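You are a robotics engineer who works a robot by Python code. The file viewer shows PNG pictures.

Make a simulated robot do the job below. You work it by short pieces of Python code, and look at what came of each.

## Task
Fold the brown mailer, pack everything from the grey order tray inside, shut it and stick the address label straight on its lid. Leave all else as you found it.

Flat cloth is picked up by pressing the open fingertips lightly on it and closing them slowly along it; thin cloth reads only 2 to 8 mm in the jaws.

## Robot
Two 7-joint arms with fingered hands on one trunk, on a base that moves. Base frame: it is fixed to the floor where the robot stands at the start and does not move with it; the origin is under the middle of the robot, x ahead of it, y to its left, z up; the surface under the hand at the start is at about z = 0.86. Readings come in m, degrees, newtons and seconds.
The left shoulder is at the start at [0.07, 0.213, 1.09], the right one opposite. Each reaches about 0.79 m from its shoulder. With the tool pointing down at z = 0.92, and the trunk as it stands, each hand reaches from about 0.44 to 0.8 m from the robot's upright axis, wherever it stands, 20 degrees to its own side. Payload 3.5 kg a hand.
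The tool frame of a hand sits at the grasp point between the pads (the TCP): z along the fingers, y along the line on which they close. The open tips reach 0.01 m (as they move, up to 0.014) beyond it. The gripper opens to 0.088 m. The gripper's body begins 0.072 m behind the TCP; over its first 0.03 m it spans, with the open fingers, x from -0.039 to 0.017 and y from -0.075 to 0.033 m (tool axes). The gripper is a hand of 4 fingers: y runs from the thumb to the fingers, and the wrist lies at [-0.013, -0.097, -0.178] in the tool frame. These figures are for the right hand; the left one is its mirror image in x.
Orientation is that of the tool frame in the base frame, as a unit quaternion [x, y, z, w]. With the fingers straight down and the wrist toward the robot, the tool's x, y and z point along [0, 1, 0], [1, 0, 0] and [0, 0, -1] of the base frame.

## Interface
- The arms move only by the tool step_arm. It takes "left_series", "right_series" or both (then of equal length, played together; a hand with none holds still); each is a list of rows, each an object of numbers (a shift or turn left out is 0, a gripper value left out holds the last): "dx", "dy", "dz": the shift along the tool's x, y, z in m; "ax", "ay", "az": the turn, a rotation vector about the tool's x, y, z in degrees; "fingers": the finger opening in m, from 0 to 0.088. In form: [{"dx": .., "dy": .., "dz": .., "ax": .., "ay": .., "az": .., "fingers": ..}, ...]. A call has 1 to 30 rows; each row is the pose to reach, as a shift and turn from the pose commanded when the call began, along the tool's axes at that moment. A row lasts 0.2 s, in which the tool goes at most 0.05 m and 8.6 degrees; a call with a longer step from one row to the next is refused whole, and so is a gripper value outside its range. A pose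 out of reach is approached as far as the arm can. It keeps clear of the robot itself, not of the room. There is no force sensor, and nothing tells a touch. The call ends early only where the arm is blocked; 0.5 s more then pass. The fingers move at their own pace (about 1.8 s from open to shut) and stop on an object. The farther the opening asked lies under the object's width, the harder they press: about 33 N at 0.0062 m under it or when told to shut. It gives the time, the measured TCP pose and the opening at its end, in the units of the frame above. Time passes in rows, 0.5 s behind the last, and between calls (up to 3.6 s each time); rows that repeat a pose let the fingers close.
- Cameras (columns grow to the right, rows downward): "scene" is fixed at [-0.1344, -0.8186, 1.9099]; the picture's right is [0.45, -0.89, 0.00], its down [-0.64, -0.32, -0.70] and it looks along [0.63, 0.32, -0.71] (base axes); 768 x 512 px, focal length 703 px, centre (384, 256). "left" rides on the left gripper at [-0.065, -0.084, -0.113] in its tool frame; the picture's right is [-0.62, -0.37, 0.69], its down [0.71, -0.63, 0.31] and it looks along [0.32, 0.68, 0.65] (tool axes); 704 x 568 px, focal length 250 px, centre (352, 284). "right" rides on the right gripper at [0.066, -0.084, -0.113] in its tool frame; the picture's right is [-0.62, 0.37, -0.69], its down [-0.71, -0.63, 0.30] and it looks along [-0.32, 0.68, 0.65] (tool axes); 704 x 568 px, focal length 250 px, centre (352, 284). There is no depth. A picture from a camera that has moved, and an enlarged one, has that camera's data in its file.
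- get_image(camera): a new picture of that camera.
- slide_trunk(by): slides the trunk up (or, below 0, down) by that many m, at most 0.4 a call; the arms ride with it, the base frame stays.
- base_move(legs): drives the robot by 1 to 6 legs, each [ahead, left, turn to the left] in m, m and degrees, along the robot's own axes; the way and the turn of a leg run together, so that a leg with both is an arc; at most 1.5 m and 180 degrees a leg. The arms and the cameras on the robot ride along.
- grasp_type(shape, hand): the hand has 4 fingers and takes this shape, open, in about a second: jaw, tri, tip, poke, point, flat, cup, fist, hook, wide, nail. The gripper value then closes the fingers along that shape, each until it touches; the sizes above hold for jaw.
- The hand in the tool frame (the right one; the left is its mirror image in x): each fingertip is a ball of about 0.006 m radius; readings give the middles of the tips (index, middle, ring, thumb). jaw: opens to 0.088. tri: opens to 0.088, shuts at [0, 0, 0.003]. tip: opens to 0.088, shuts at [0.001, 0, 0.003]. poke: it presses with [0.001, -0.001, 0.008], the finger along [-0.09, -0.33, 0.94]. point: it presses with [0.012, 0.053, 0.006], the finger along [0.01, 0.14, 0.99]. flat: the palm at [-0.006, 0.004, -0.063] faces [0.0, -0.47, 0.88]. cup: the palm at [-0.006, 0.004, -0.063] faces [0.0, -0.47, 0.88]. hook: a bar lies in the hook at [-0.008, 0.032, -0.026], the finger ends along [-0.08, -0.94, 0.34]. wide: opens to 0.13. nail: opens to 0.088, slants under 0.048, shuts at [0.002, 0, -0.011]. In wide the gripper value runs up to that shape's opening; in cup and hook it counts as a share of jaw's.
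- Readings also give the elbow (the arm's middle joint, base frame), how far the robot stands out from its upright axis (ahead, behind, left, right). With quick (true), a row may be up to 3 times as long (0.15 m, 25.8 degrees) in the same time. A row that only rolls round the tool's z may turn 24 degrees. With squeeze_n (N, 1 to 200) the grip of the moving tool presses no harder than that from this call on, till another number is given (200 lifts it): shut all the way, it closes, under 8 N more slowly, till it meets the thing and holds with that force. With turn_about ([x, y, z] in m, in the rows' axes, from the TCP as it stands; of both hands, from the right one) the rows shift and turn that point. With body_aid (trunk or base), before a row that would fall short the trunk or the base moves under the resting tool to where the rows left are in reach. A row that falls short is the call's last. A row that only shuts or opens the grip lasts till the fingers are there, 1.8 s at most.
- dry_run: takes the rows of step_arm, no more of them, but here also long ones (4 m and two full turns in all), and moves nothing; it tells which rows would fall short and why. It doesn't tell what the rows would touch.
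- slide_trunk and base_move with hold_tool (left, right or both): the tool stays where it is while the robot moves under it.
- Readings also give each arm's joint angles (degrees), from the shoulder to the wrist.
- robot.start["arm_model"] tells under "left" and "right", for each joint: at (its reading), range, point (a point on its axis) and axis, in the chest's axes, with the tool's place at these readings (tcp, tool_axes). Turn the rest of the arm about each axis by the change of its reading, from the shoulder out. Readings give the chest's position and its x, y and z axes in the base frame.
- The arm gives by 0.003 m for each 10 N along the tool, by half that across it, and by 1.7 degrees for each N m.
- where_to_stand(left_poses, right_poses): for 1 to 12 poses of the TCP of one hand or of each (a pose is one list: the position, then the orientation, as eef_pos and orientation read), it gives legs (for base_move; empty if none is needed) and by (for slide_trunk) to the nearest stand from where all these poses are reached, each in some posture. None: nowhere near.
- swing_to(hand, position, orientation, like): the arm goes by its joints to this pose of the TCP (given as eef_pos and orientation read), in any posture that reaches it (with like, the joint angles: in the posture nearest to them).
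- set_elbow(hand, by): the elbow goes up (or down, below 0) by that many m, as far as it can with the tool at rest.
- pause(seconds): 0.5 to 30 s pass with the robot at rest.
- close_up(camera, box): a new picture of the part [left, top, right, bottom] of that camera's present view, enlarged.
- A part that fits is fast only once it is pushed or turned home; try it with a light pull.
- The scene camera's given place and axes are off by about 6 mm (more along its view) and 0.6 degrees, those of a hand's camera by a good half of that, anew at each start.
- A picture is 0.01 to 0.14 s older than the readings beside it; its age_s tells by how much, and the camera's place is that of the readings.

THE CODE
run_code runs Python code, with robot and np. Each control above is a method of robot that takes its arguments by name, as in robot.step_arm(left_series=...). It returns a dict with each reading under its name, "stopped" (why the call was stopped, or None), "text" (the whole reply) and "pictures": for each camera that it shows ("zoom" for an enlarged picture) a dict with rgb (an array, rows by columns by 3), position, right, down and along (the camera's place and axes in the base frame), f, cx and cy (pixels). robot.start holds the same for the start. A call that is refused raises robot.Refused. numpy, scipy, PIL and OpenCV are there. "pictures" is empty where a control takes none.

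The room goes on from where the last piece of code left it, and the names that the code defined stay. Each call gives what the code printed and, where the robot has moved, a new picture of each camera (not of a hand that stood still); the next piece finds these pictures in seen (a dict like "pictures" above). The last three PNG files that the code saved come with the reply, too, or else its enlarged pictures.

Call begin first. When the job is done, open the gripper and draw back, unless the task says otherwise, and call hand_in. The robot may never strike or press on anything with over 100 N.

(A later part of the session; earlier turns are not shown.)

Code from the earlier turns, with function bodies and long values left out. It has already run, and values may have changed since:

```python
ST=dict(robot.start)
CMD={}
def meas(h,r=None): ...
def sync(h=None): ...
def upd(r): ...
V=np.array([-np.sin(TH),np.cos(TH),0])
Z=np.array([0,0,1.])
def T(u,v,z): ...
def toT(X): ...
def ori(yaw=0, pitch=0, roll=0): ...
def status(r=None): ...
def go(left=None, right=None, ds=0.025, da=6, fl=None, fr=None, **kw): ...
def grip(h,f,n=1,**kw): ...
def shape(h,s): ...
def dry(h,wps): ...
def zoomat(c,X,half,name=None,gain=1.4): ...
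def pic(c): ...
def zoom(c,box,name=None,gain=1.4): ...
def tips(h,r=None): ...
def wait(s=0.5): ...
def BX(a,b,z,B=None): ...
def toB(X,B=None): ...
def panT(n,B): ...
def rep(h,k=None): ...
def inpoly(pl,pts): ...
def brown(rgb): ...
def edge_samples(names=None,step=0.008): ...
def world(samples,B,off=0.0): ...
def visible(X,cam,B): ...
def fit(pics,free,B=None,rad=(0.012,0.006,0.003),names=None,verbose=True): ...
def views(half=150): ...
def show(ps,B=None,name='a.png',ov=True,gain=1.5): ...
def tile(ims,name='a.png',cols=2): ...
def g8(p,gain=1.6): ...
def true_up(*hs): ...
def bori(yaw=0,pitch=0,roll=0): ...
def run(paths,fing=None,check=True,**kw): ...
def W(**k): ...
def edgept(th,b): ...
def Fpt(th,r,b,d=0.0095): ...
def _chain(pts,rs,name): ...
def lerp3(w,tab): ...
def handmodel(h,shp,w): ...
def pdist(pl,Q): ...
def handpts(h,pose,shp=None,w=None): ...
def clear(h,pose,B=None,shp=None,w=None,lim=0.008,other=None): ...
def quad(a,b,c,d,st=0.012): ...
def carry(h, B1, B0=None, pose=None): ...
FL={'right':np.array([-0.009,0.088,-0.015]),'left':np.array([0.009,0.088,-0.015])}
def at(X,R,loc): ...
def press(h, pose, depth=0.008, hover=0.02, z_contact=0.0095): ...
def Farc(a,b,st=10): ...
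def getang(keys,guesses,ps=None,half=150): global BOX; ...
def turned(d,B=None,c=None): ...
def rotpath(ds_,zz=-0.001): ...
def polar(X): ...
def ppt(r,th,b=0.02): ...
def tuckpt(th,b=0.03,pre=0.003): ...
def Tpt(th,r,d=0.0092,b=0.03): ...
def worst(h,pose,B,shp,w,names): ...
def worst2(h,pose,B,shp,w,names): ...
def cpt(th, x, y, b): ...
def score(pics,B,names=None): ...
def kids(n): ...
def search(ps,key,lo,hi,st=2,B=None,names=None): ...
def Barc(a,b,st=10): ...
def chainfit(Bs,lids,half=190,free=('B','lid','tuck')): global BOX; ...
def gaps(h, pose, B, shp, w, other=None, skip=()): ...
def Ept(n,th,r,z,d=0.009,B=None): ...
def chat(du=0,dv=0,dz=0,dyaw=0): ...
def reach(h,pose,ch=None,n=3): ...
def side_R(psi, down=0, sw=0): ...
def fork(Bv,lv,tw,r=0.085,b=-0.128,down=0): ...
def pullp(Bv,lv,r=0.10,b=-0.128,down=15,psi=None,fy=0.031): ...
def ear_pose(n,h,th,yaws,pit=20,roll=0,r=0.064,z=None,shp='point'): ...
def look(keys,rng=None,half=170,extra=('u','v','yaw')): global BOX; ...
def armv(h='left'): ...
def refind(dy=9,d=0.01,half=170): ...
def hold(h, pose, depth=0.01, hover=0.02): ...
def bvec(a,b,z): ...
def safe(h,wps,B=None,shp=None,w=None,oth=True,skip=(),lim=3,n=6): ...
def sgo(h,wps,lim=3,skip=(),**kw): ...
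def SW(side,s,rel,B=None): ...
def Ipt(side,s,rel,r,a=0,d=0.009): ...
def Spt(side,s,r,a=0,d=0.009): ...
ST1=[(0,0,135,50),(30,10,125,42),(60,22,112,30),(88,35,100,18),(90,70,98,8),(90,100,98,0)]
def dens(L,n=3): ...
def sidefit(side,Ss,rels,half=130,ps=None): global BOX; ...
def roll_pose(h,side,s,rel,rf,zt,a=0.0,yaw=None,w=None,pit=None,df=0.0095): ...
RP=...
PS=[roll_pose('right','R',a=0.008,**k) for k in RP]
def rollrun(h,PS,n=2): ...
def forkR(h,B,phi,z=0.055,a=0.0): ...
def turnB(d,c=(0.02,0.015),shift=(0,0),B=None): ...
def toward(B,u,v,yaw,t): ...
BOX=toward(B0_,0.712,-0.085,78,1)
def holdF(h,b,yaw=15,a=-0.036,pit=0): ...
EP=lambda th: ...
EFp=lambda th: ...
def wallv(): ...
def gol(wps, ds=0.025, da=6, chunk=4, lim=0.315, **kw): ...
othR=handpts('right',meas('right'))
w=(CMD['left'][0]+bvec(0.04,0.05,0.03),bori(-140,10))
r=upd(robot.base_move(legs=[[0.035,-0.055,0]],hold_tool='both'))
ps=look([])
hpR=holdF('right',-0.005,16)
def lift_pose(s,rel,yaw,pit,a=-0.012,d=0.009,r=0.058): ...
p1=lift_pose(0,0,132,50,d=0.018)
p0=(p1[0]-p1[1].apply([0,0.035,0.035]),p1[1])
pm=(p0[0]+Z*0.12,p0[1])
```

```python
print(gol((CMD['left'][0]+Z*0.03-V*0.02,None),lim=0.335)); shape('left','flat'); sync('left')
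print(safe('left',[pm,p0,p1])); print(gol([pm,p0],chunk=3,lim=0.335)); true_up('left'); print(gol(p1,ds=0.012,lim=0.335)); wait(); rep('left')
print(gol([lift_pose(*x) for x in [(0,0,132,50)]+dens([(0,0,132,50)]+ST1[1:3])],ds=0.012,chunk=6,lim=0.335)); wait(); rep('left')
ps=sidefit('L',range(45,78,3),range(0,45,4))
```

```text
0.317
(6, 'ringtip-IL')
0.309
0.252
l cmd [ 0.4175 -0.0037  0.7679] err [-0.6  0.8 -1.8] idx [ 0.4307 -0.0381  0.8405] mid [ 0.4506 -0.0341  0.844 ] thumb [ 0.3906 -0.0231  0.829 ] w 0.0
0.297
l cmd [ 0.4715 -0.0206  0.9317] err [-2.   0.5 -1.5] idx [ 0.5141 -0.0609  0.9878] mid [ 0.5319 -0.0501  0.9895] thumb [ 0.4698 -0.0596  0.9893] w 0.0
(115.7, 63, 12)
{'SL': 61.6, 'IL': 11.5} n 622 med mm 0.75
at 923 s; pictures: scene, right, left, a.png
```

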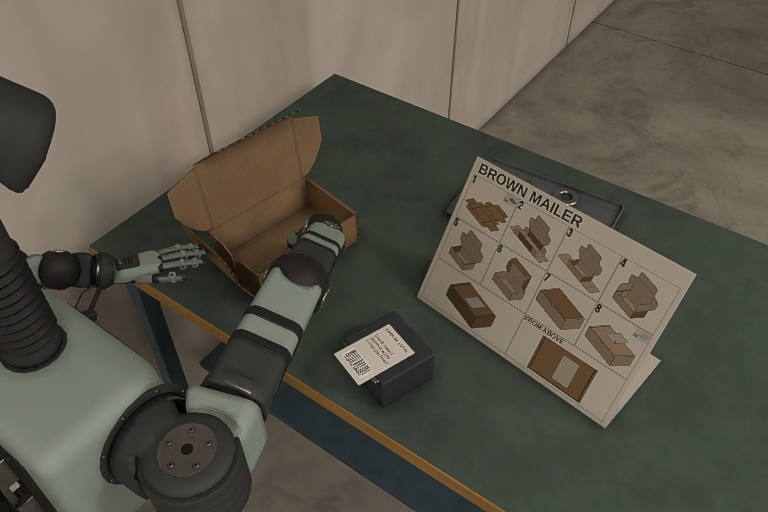

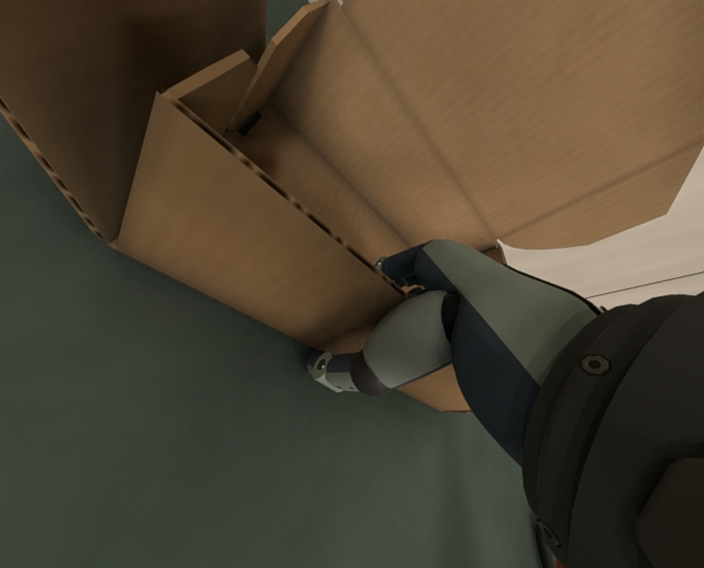

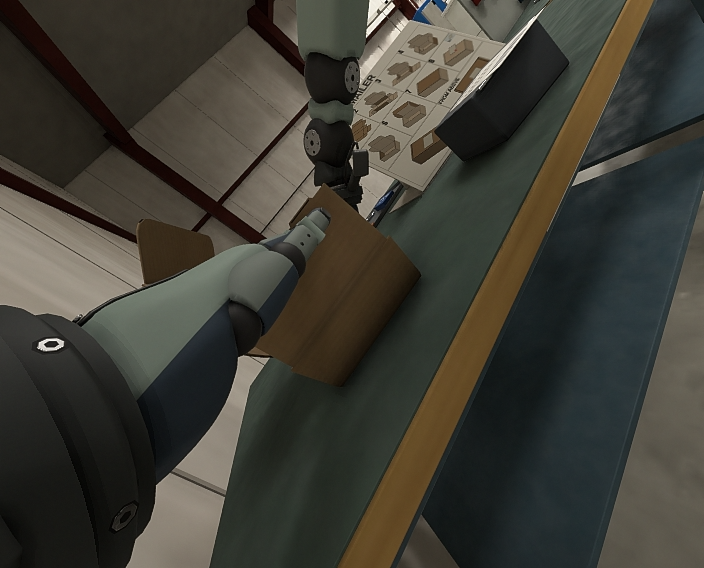

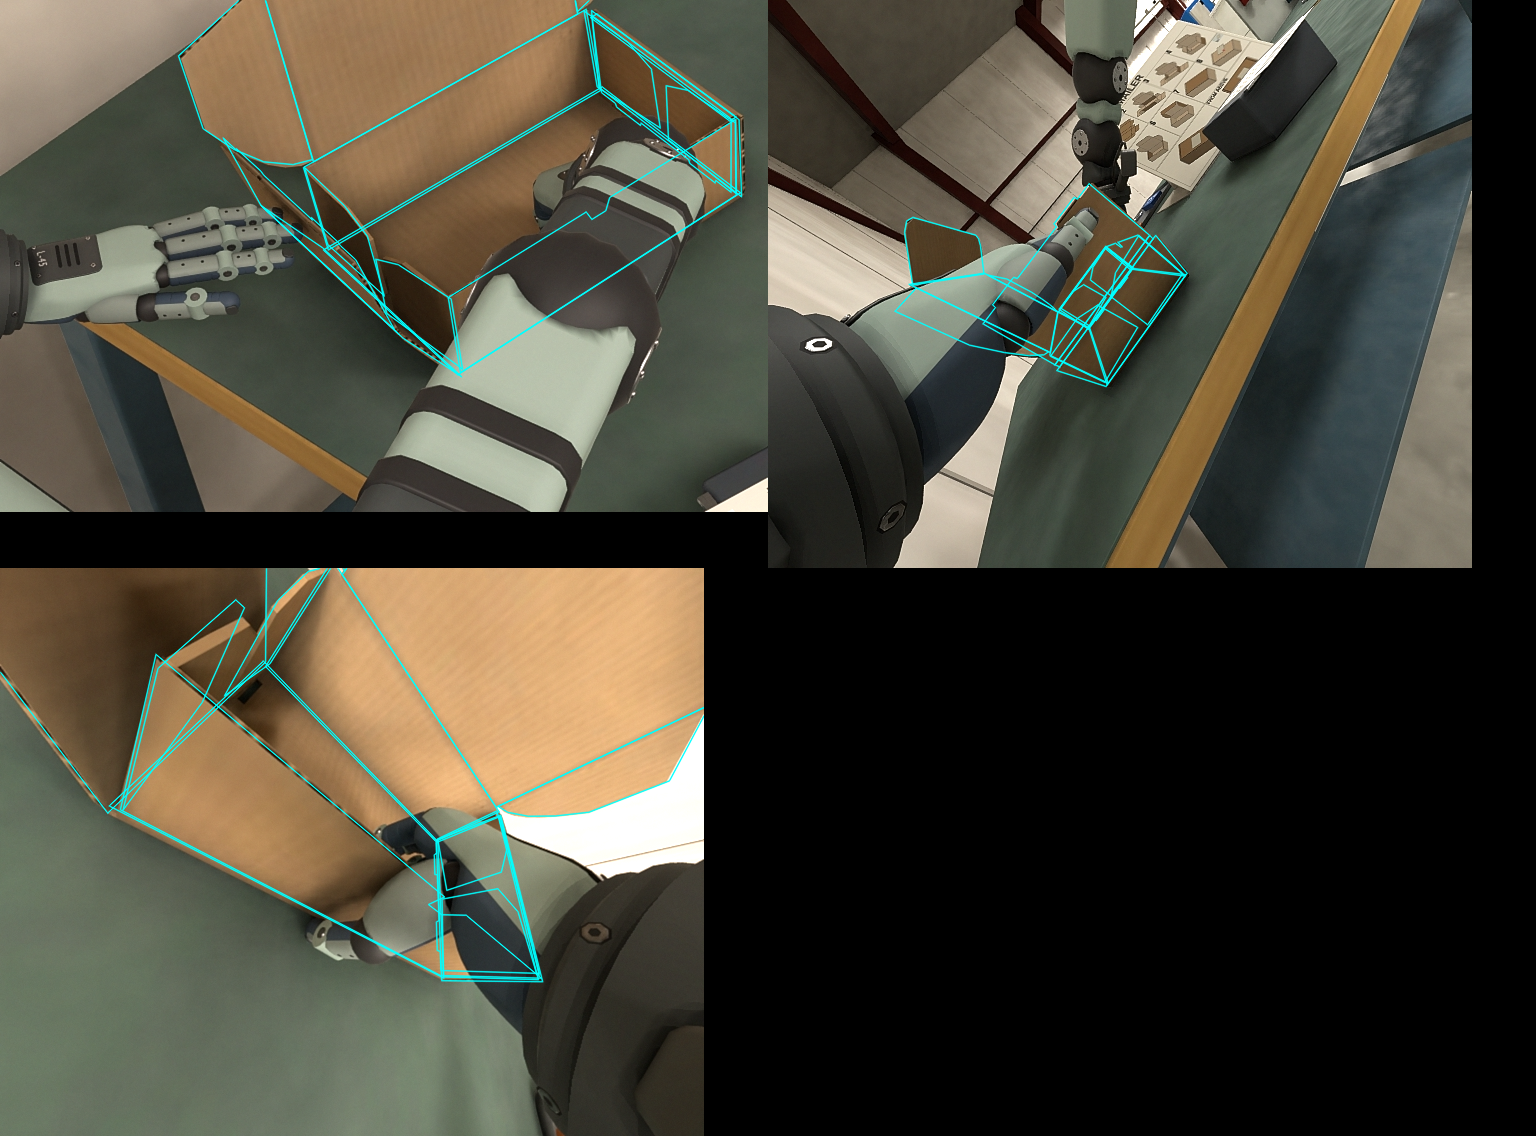

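```python
rep('right'); print(toT(np.array(ST['chest position'])))
print(gol([lift_pose(*x,d=0.011) for x in dens(ST1[2:4])],ds=0.01,chunk=10,lim=0.335)); wait(); rep('left')
print(gol([lift_pose(*x,d=0.012,r=0.055) for x in dens(ST1[3:6])],ds=0.008,chunk=12,lim=0.335)); wait(); rep('left'); rep('right')
ps=sidefit('L',range(75,96,3),range(70,125,4))
```

```text
r cmd [ 0.6864 -0.1391  0.862 ] err [0.8 2.3 9.5] idx [ 0.6929 -0.1159  0.8693] mid [ 0.7107 -0.1094  0.8693] thumb [ 0.6761 -0.1589  0.8685] w 0.0418
[ 0.0931 -0.2585  1.2159]
0.29
l cmd [ 0.5331 -0.0456  0.9549] err [-4.3 -1.3 -2.6] idx [ 0.5907 -0.0813  0.9964] mid [ 0.6056 -0.0668  0.9949] thumb [ 0.5482 -0.0898  1.0055] w 0.0
0.211
l cmd [ 0.5614 -0.0528  0.9265] err [-1.8 -0.1 -2.6] idx [ 0.6321 -0.0888  0.9442] mid [ 0.6453 -0.0738  0.9392] thumb [ 0.5942 -0.1001  0.9641] w 0.0
r cmd [ 0.6864 -0.1391  0.862 ] err [0.9 2.3 9.5] idx [ 0.693  -0.1159  0.8693] mid [ 0.7108 -0.1094  0.8693] thumb [ 0.6762 -0.1588  0.8685] w 0.0419
(112.0, 90, 94)
{'SL': 90.3, 'IL': 47.6} n 709 med mm 1.50
at 929 s; pictures: scene, left, a.png
```

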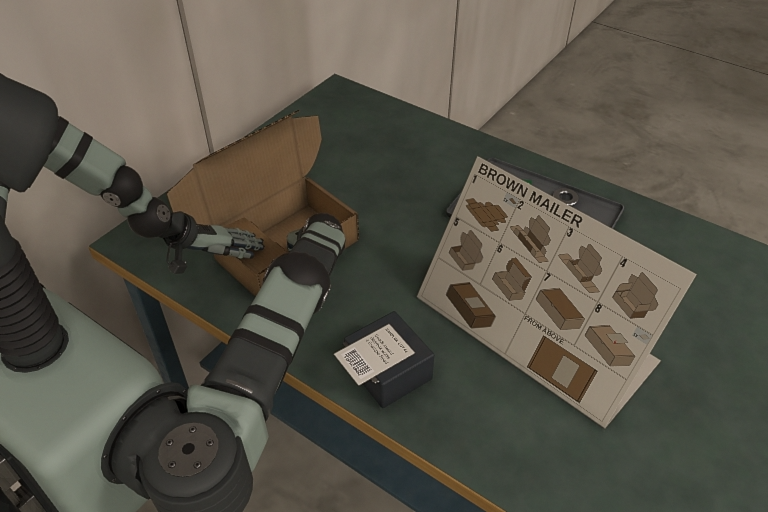

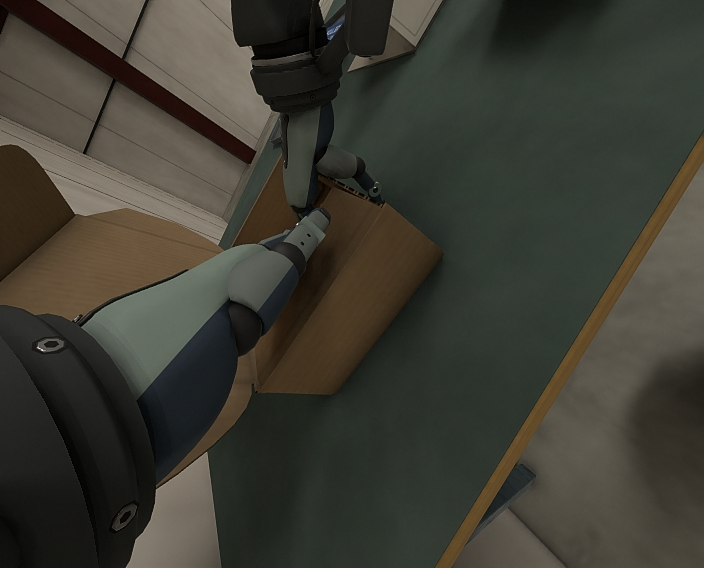

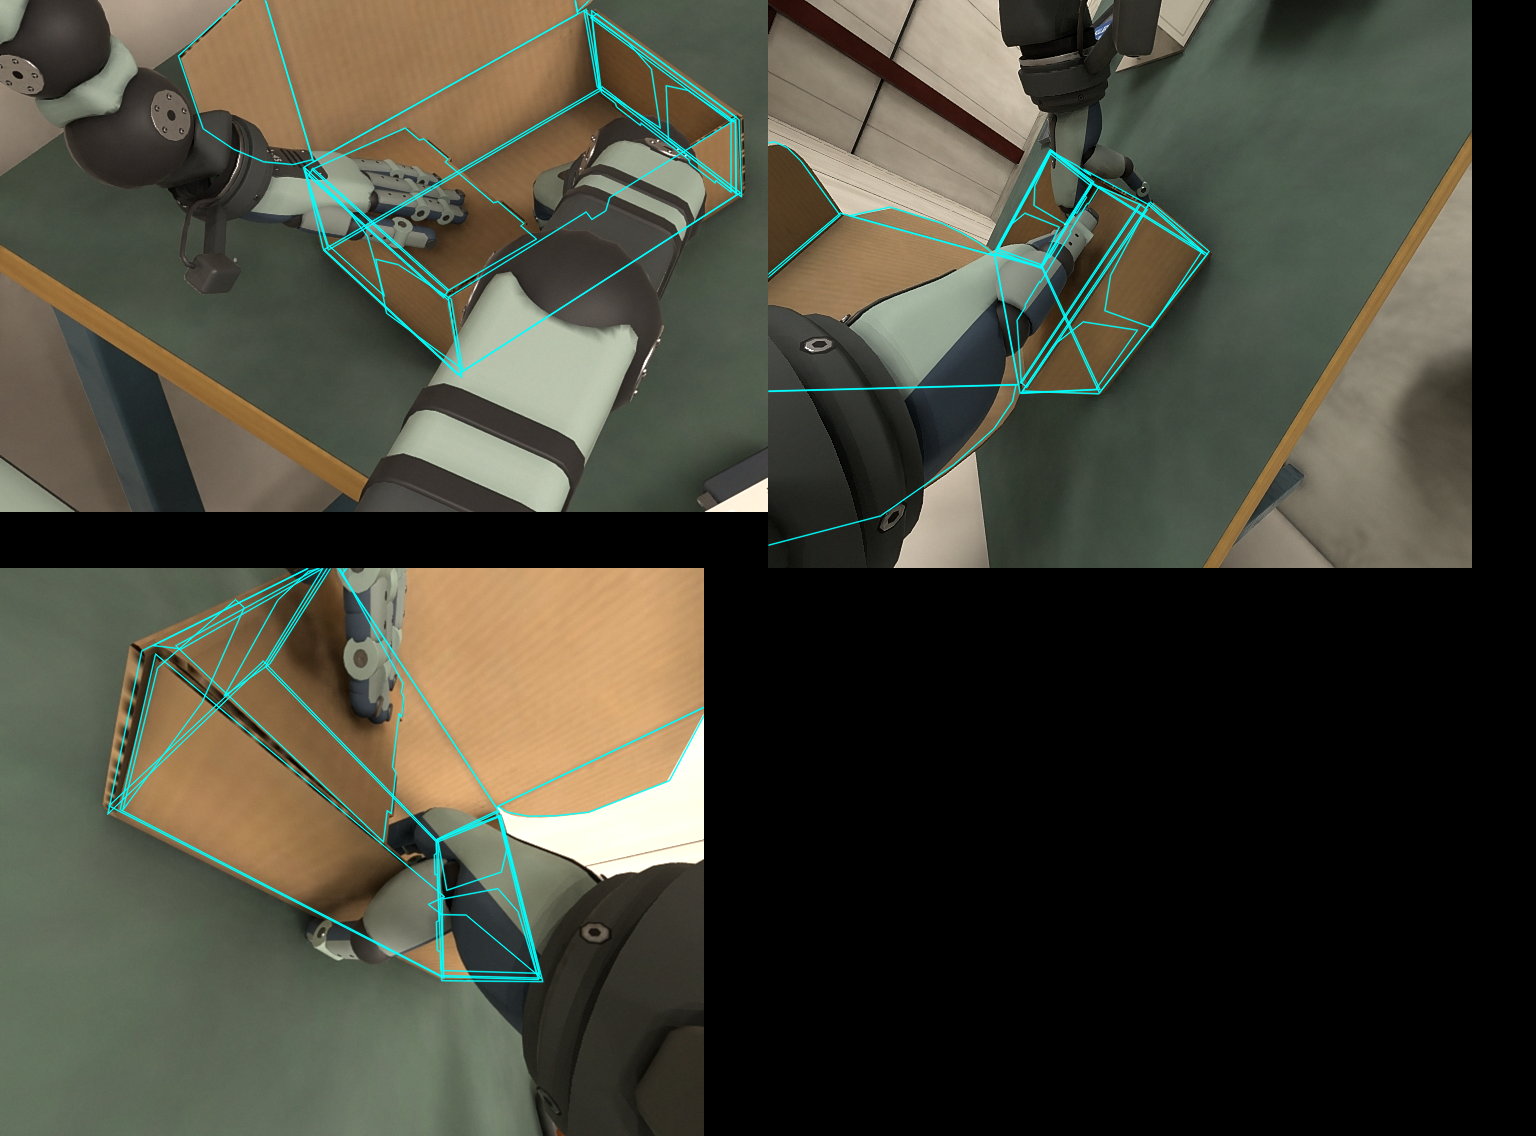

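```python
print(gol([lift_pose(*x,d=0.013,r=0.055) for x in [(88,80,100,5),(80,60,104,10),(65,45,110,14),(50,33,114,18)]],ds=0.012,chunk=8,lim=0.335)); wait()
ps=sidefit('L',range(45,75,3),range(30,80,4)); print(BOX['spL']+BOX['IL'])
print(gol((CMD['left'][0]+bvec(0.0,0.01,0.07),None),lim=0.335)); shape('left','jaw'); sync('left'); grip('left',0.066)
RPL=[dict(k,**({'yaw':-k['yaw']} if 'yaw' in k else {})) for k in RP]
PS=[roll_pose('left','L',a=0.008,**k) for k in RPL]
othR=handpts('right',meas('right'))
print([min([(v,n) for n,v in clear('left',x[:2],SW('L',k['s'],k['rel']),'jaw',x[2],lim=0.03,other=othR).items() if 'tip' not in n]+[(30,'')]) for x,k in zip(PS,RPL)])
print(safe('left',PS[0][:2]),gol(PS[0][:2],ds=0.015,lim=0.335)); true_up('left')
print(gol([x[:2] for x in PS[1:4]],ds=0.008,chunk=10,lim=0.335)); wait(); rep('left')
rollrun('left',PS[3:7],n=1); wait(); rep('left')
ps=sidefit('L',range(81,96,3),range(110,160,4))
```

```text
0.305
(128.3, 63, 58)
{'SL': 63.4, 'IL': 27.9} n 655 med mm 1.01
56.873759498891296
Traceback (most recent call last):
  File "code149", line 3, in <module>
    print(gol((CMD['left'][0]+bvec(0.0,0.01,0.07),None),lim=0.335)); shape('left','jaw'); sync('left'); grip('left',0.066)
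          ~~~^^^^^^^^^^^^^^^^^^^^^^^^^^^^^^^^^^^^^^^^^^^^^^^^^^^^^
  File "code138", line 12, in gol
    if 'short' in t: raise RuntimeError(t)
                     ^^^^^^^^^^^^^^^^^^^^^
RuntimeError: left hand would fall short: row 2, 3 (row 2: joint 4 at its end (1 is at the shoulder); short by 0.013 m and 0.0 degrees; the last pose is in reach with the trunk moved by 0.05 m; with body_aid the robot looks for a place from which the rows are in reach)
at 933 s; pictures: scene, left, a.png
```

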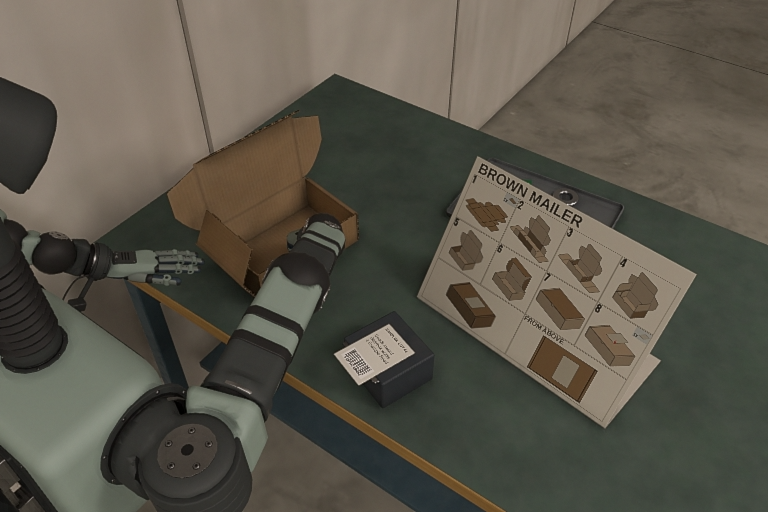

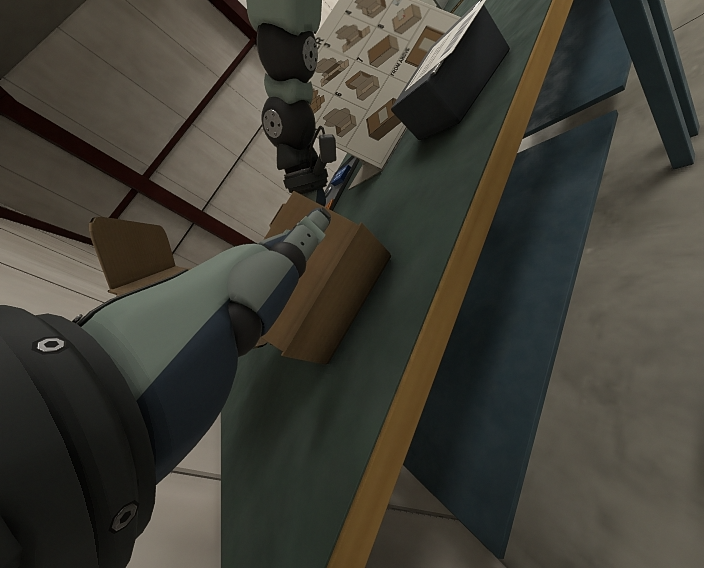

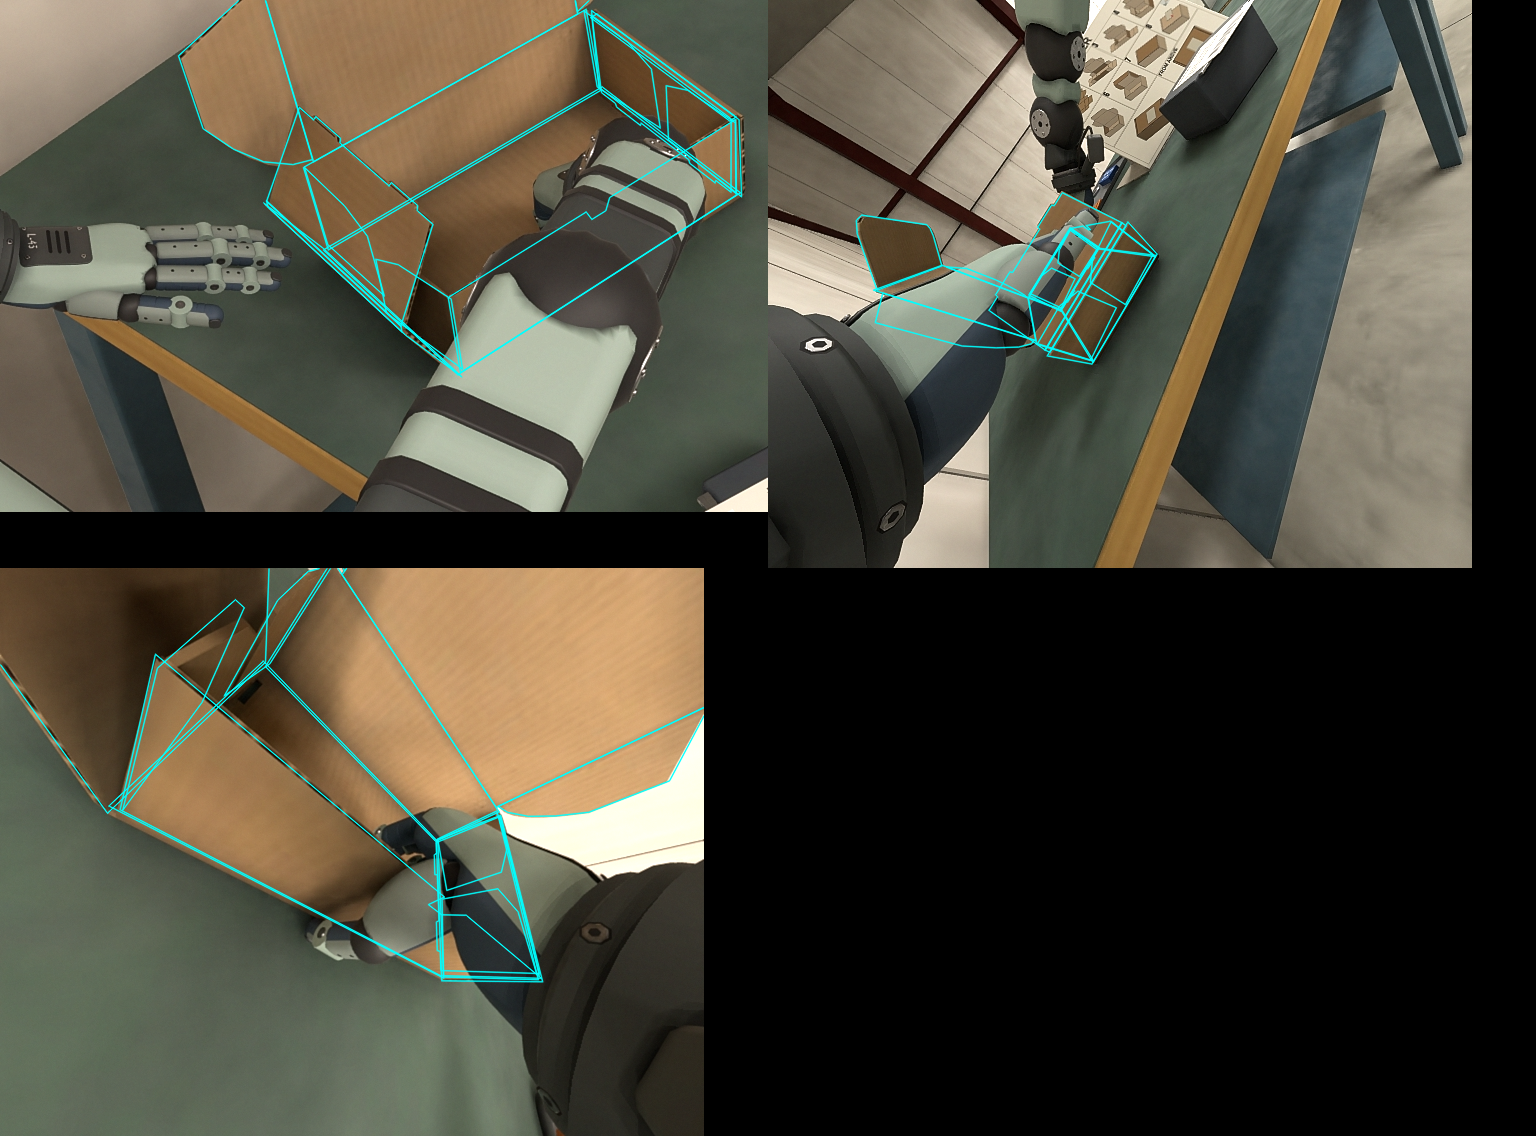

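```python
g=gaps('left',CMD['left'],BOX,'jaw',0.088); print(g); assert g[0]>8
shape('left','jaw'); sync('left'); grip('left',0.066)
RPL=[dict(k,**({'yaw':-k['yaw']} if 'yaw' in k else {})) for k in RP]
PS=[roll_pose('left','L',a=0.008,**k) for k in RPL]
othR=handpts('right',meas('right'))
print([min([(v,n) for n,v in clear('left',x[:2],SW('L',k['s'],k['rel']),'jaw',x[2],lim=0.03,other=othR).items() if 'tip' not in n]+[(30,'')]) for x,k in zip(PS,RPL)])
print(safe('left',PS[0][:2]),gol(PS[0][:2],ds=0.015,lim=0.335)); true_up('left')
print(gol([x[:2] for x in PS[1:4]],ds=0.008,chunk=10,lim=0.335)); wait(); rep('left')
rollrun('left',PS[3:7],n=1); wait(); rep('left')
ps=sidefit('L',range(81,96,3),range(110,160,4))
```

```text
(30, '')
[(-2, 'ring-IL'), (7, 'mid-IL'), (12, 'mid-IL'), (13, 'idx-IL'), (7, 'thumb-SL'), (4, 'thumb-eFL'), (2, 'thumb-eFL'), (3, 'thumb-eFL'), (3, 'thumb-eFL'), (3, 'thumb-eFL')]
(24, 'midtip-IL') 0.288
0.24
l cmd [ 0.6047 -0.0535  0.9431] err [ 1.2 -0.2  1.1] idx [ 0.6424 -0.0657  0.9528] mid [ 0.6456 -0.0528  0.9533] thumb [ 0.5704 -0.0467  0.9296] w 0.0651
l cmd [ 0.6097 -0.0545  0.909 ] err [0.8 0.4 3.7] idx [ 0.6361 -0.0645  0.9116] mid [ 0.6381 -0.05    0.9113] thumb [ 0.5863 -0.0494  0.9083] w 0.0389
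(88.0, 90, 134)
{'SL': 91.3, 'IL': 68.0} n 733 med mm 1.35
at 945 s; pictures: scene, right, left, a.png
```

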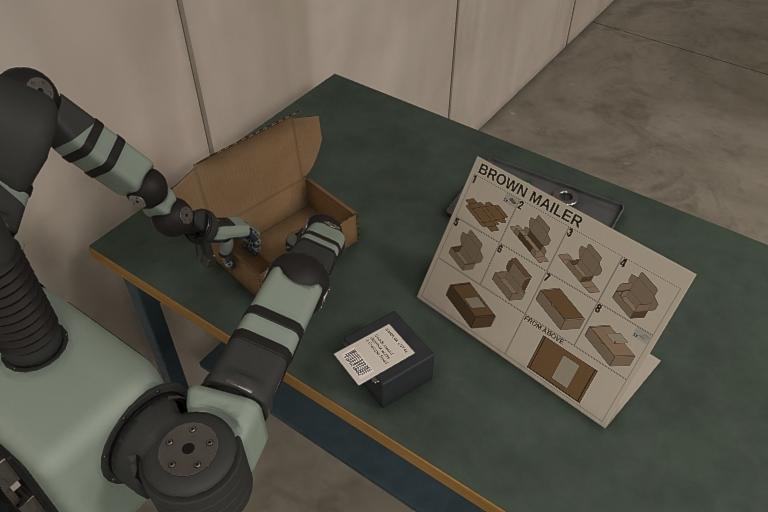

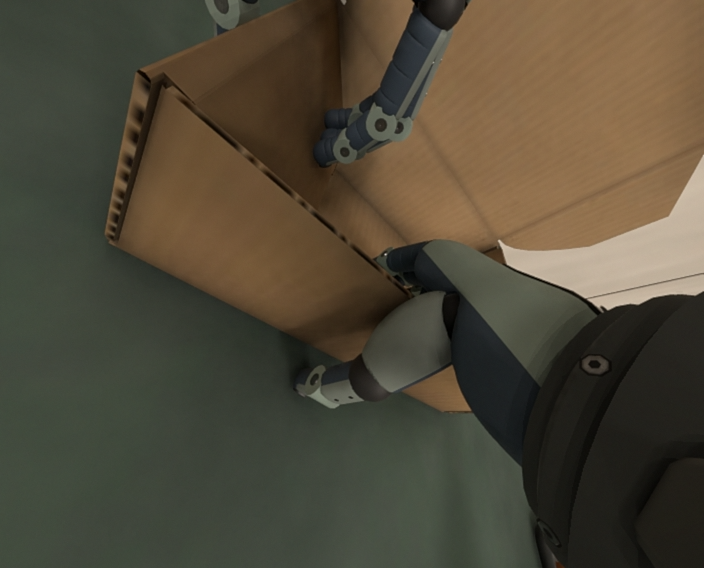

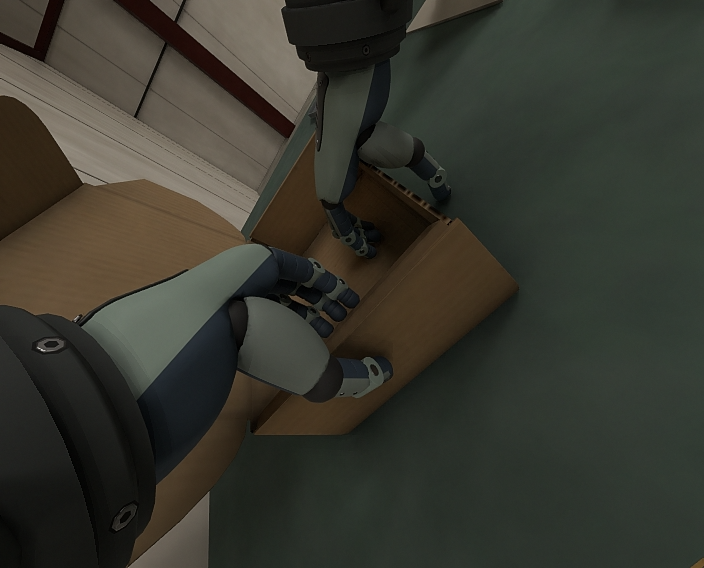

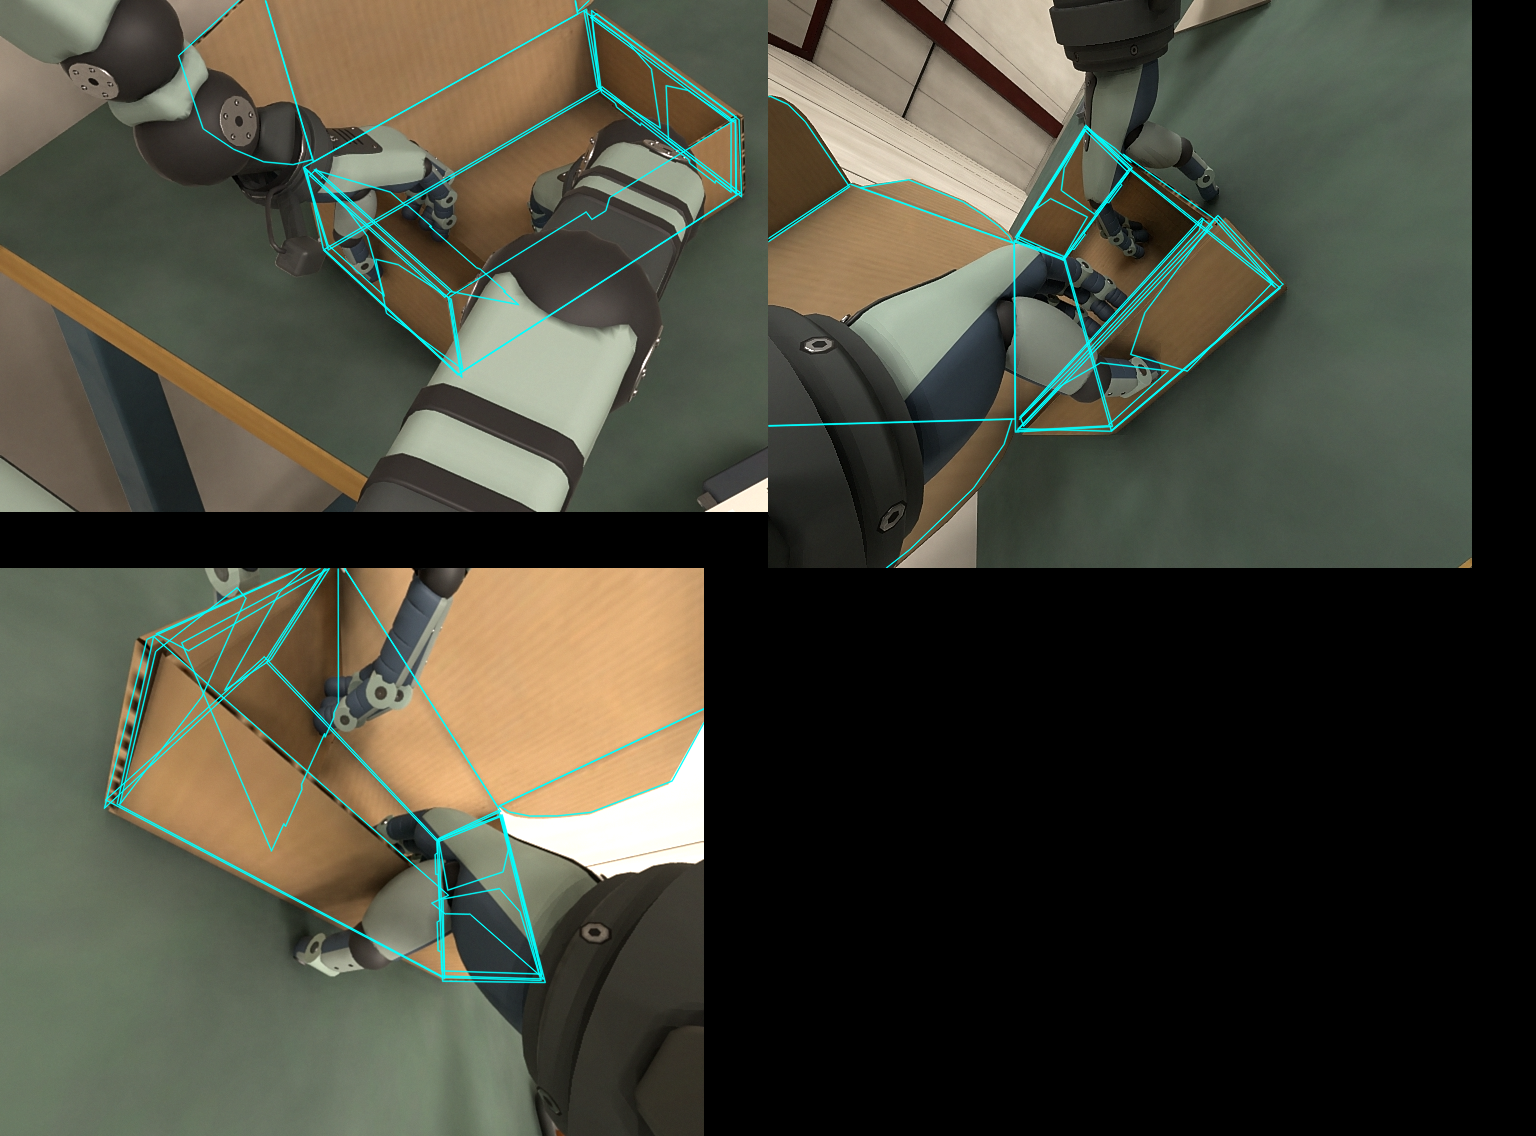

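```python
rollrun('left',PS[6:],n=1); wait(); rep('left')
fin=(BX(-0.001,0.1225,0.030),bori(-90,0))
run({'left':[(fin[0],fin[1],0.011)]*3}); wait(); rep('left')
grip('left',0.0,squeeze_n=25); wait(); rep('left')
grip('left',0.03,squeeze_n=200); wait(); rep('left')
BOX=SW('L',90,180); BOX.update(eFL=90,eBL=90)
ps=[zoomat('scene',BX(0,0.1,0.05),110),pic('left'),pic('right')]; show(ps,ov=False)
```

```text
l cmd [ 0.5965 -0.0519  0.8954] err [ 2.7  0.4 10. ] idx [ 0.6132 -0.0594  0.9026] mid [ 0.6177 -0.0454  0.9033] thumb [ 0.5875 -0.0494  0.9058] w 0.022
l cmd [ 0.5931 -0.0512  0.893 ] err [ 3.2 -0.8 12.1] idx [ 0.6117 -0.0609  0.9038] mid [ 0.6144 -0.0465  0.9031] thumb [ 0.5871 -0.0496  0.9049] w 0.0213
l cmd [ 0.5931 -0.0512  0.893 ] err [ 3.2 -0.9 12. ] idx [ 0.6108 -0.0589  0.9024] mid [ 0.6145 -0.0466  0.903 ] thumb [ 0.5871 -0.0497  0.9048] w 0.0223
l cmd [ 0.5931 -0.0512  0.893 ] err [2.4 0.3 4.1] idx [ 0.6158 -0.0586  0.8953] mid [ 0.6189 -0.0462  0.8947] thumb [ 0.5818 -0.0487  0.897 ] w 0.0321
at 951 s; pictures: scene, left, a.png
```

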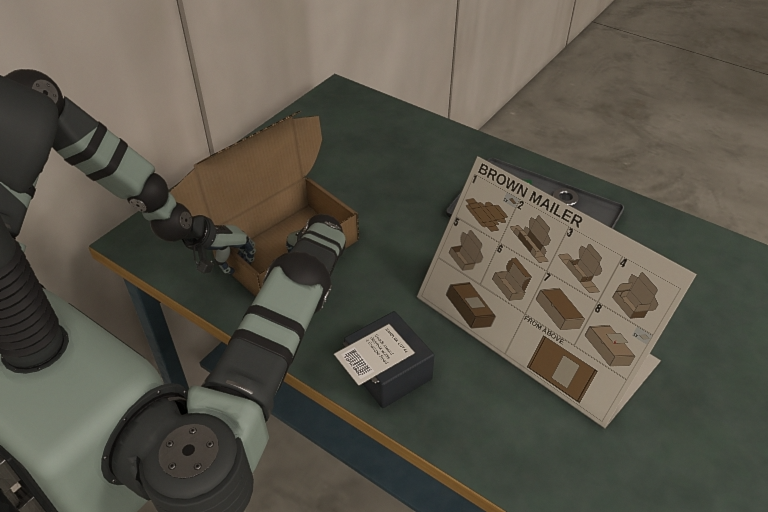

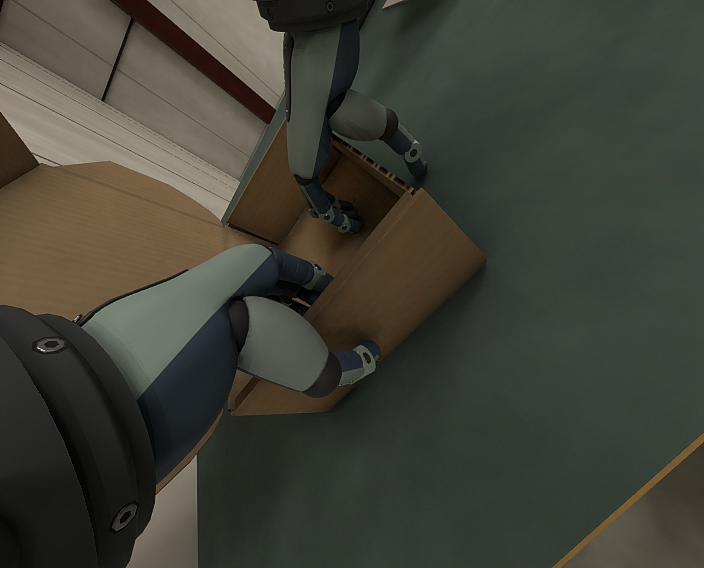

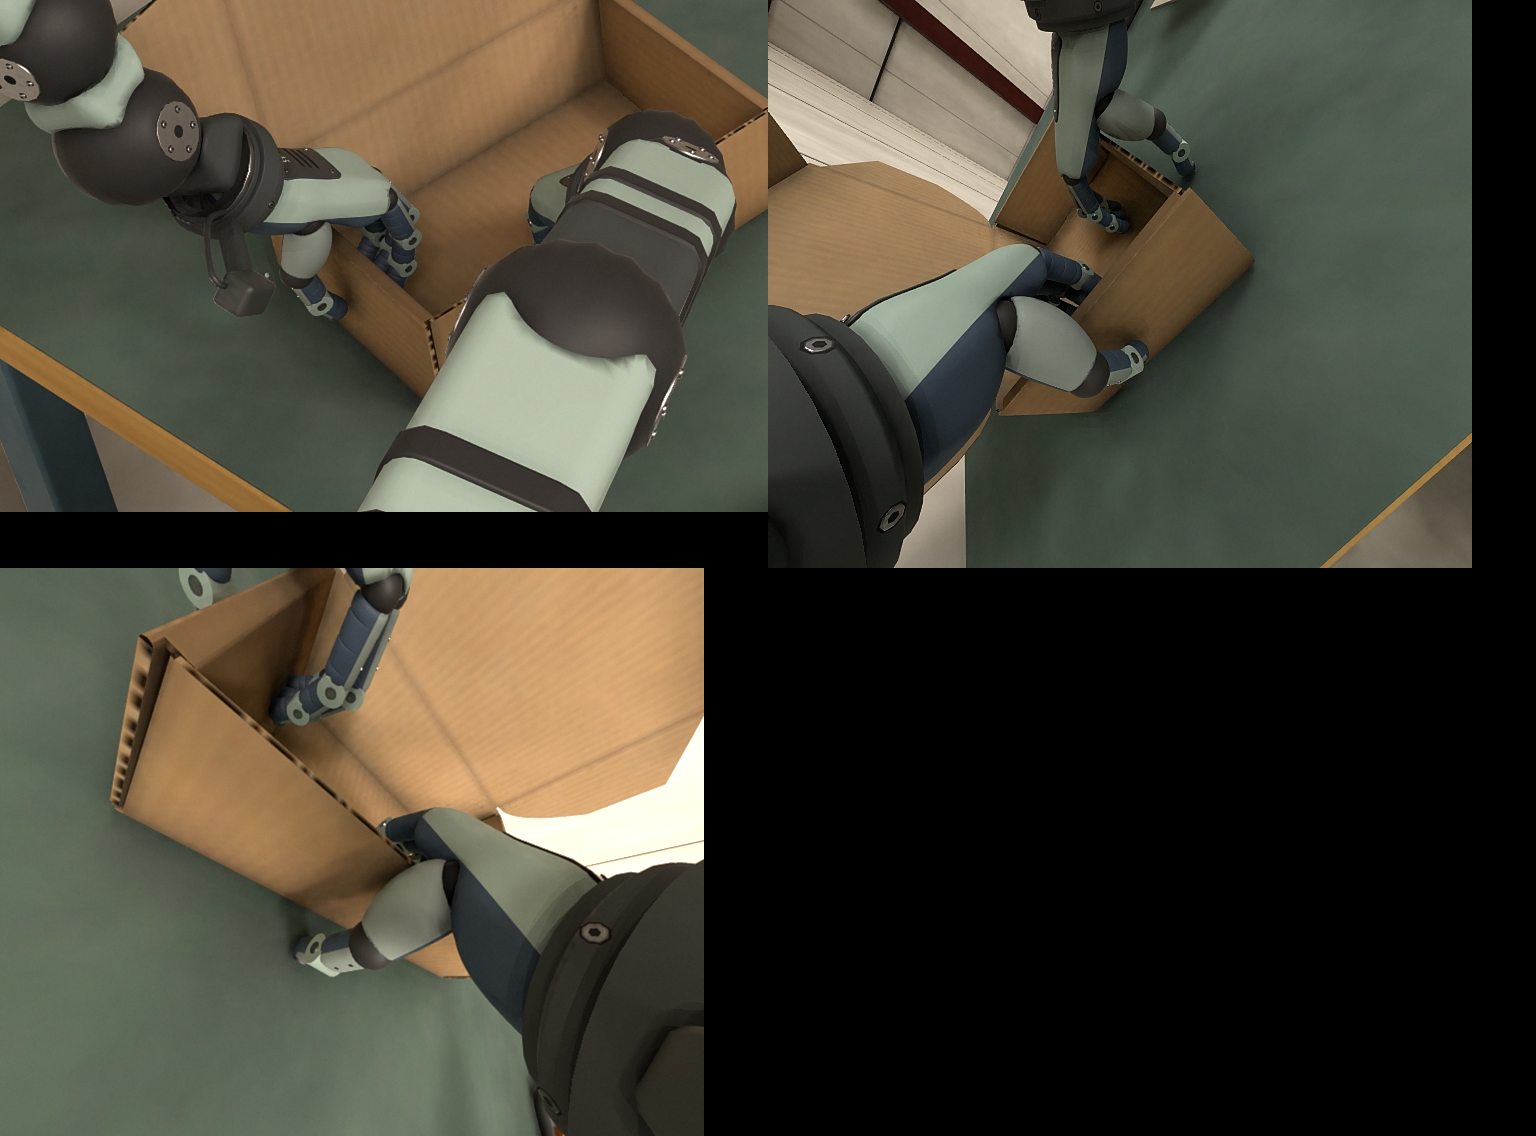

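```python
ps=sidefit('L',range(84,96,2),range(140,181,3),half=90)
BOX=fit(ps,['u','v','yaw','F','B','SL','IL'],rad=(0.004,0.003)); print(toB(T(*tips('left')[1])),toB(T(*tips('left')[3])))
z=zoom('right',[60,0,400,300],'b.png')
```

```text
(84.8, 90, 176)
{'SL': 91.2, 'IL': 87.5} n 568 med mm 0.90
{'u': 0.7131, 'v': -0.0748, 'yaw': 78.9, 'F': 90.2, 'B': 85.2, 'SL': 91.2, 'IL': 87.5} n 590 med mm 0.58
[0.01   0.098  0.0317] [0.0004 0.1339 0.034 ]
at 951 s; pictures: a.png, b.png
```

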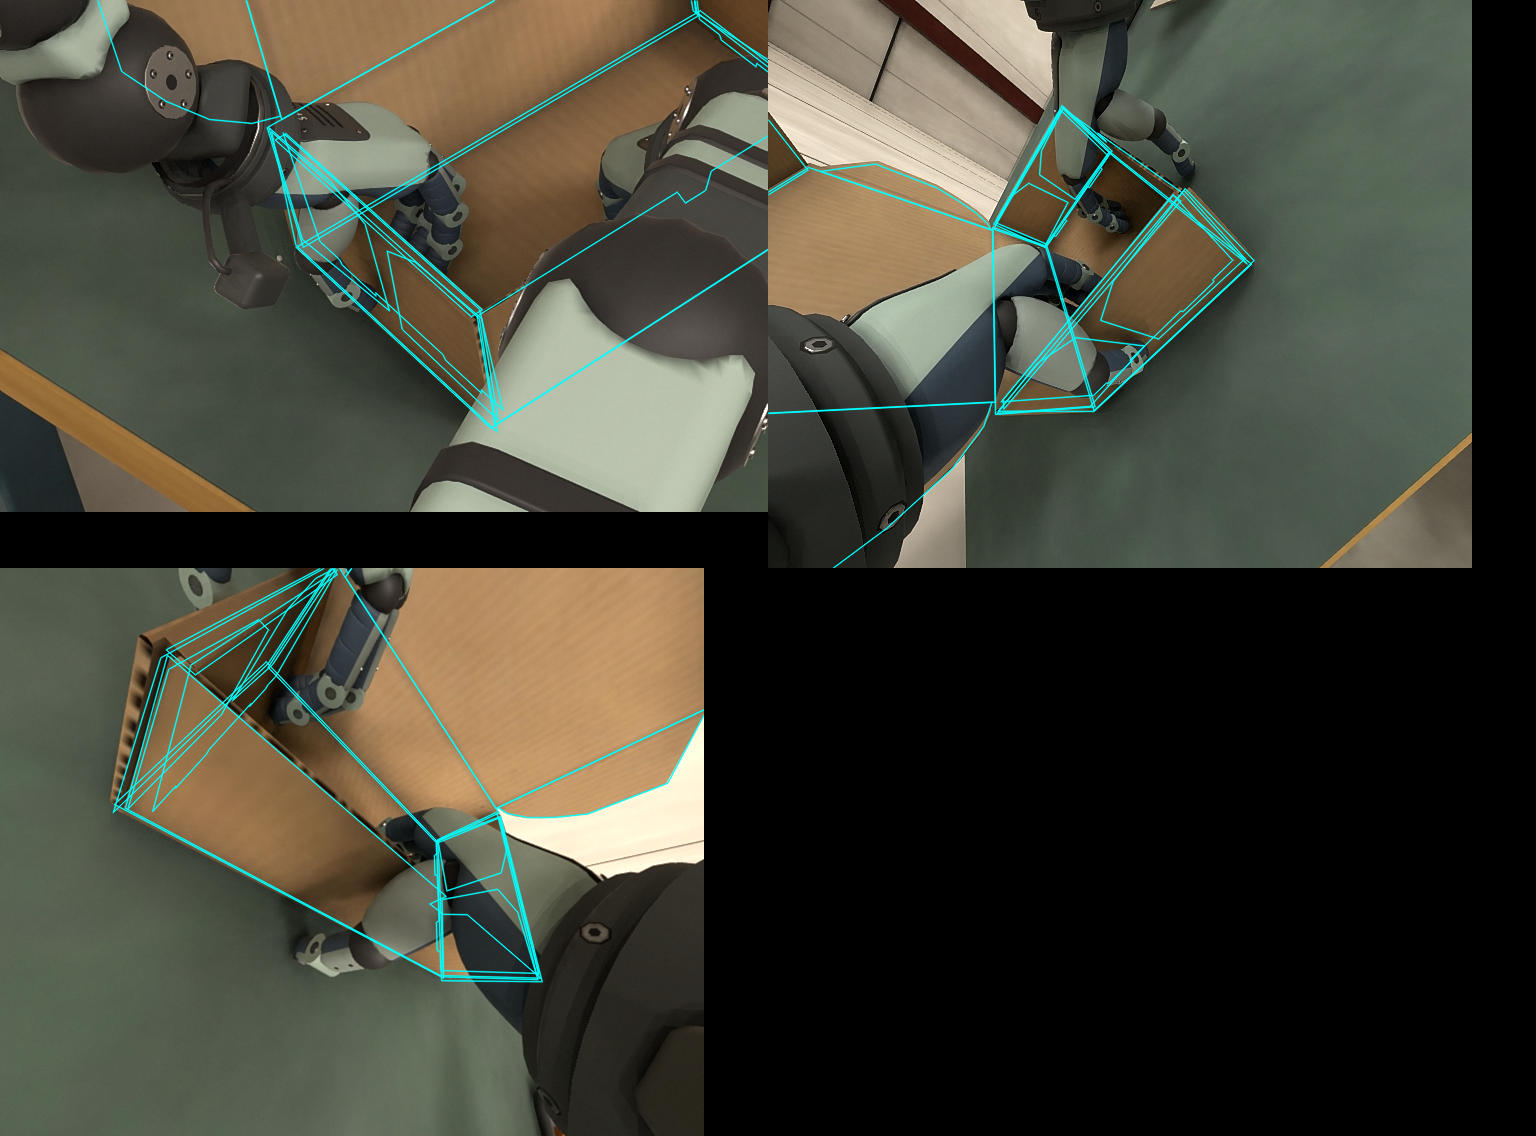

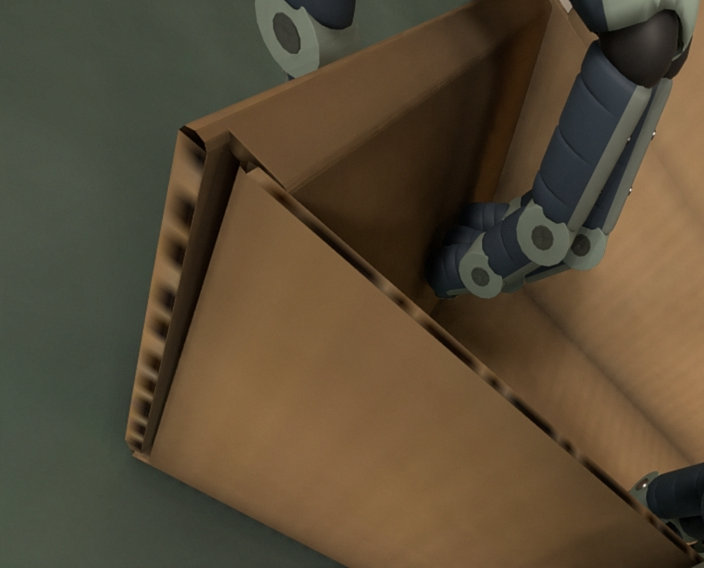

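```python
BOX=SW('L',90,160)
def pin(w,z): return (BX(0.0,0.1274-max(w,0.0094)/2,z),bori(-90,0),w)
print(clear('left',pin(0.036,0.021)[:2],BOX,'jaw',0.036,lim=0.006))
run({'left':[pin(0.040,0.033)]*3}); run({'left':[pin(0.040,z) for z in (0.029,0.025,0.021,0.021)]}); wait(); rep('left')
print(toB(T(*tips('left')[1])),toB(T(*tips('left')[3])))
for w in (0.033,0.026,0.019,0.012):
    run({'left':[pin(w,0.0215)]*2}); rep('left')
wait(); rep('left'); print(toB(T(*tips('left')[1])),toB(T(*tips('left')[3])))
```

```text
{'thumbtip-eFL': 4, 'thumbtip-eBL': 4, 'thumbtip-SL': 0, 'thumbbase-SL': 1, 'thumbbase-spL': 2, 'ringtip-IL': 6, 'midtip-IL': 5, 'idxtip-IL': 5}
l cmd [ 0.6077 -0.0542  0.884 ] err [0.5 2.6 2.5] idx [ 0.6334 -0.061   0.8841] mid [ 0.6355 -0.0484  0.8839] thumb [ 0.5821 -0.0465  0.8835] w 0.0406
[0.011  0.0813 0.0209] [0.0027 0.1341 0.0205]
l cmd [ 0.6043 -0.0535  0.8845] err [-0.4  1.2  2.3] idx [ 0.6244 -0.0608  0.8823] mid [ 0.6269 -0.0474  0.8841] thumb [ 0.5849 -0.0488  0.8838] w 0.0306
l cmd [ 0.6009 -0.0529  0.8845] err [1.6 1.  3.4] idx [ 0.6209 -0.0605  0.8844] mid [ 0.6223 -0.0456  0.8852] thumb [ 0.5863 -0.0483  0.8861] w 0.0237
l cmd [ 0.5974 -0.0522  0.8845] err [2.4 0.3 2.1] idx [ 0.6143 -0.0597  0.8836] mid [ 0.6185 -0.0462  0.8845] thumb [ 0.5885 -0.0505  0.8855] w 0.0212
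l cmd [ 0.594  -0.0515  0.8845] err [1.9 0.6 3.4] idx [ 0.6053 -0.0581  0.8848] mid [ 0.6078 -0.0433  0.8856] thumb [ 0.5862 -0.0488  0.8858] w 0.012
l cmd [ 0.594  -0.0515  0.8845] err [1.7 0.5 3.5] idx [ 0.6051 -0.0581  0.8849] mid [ 0.6088 -0.044   0.8853] thumb [ 0.5868 -0.0493  0.8859] w 0.0112
[0.0102 0.1083 0.0223] [0.0008 0.1289 0.0229]
at 960 s; pictures: scene, left
```

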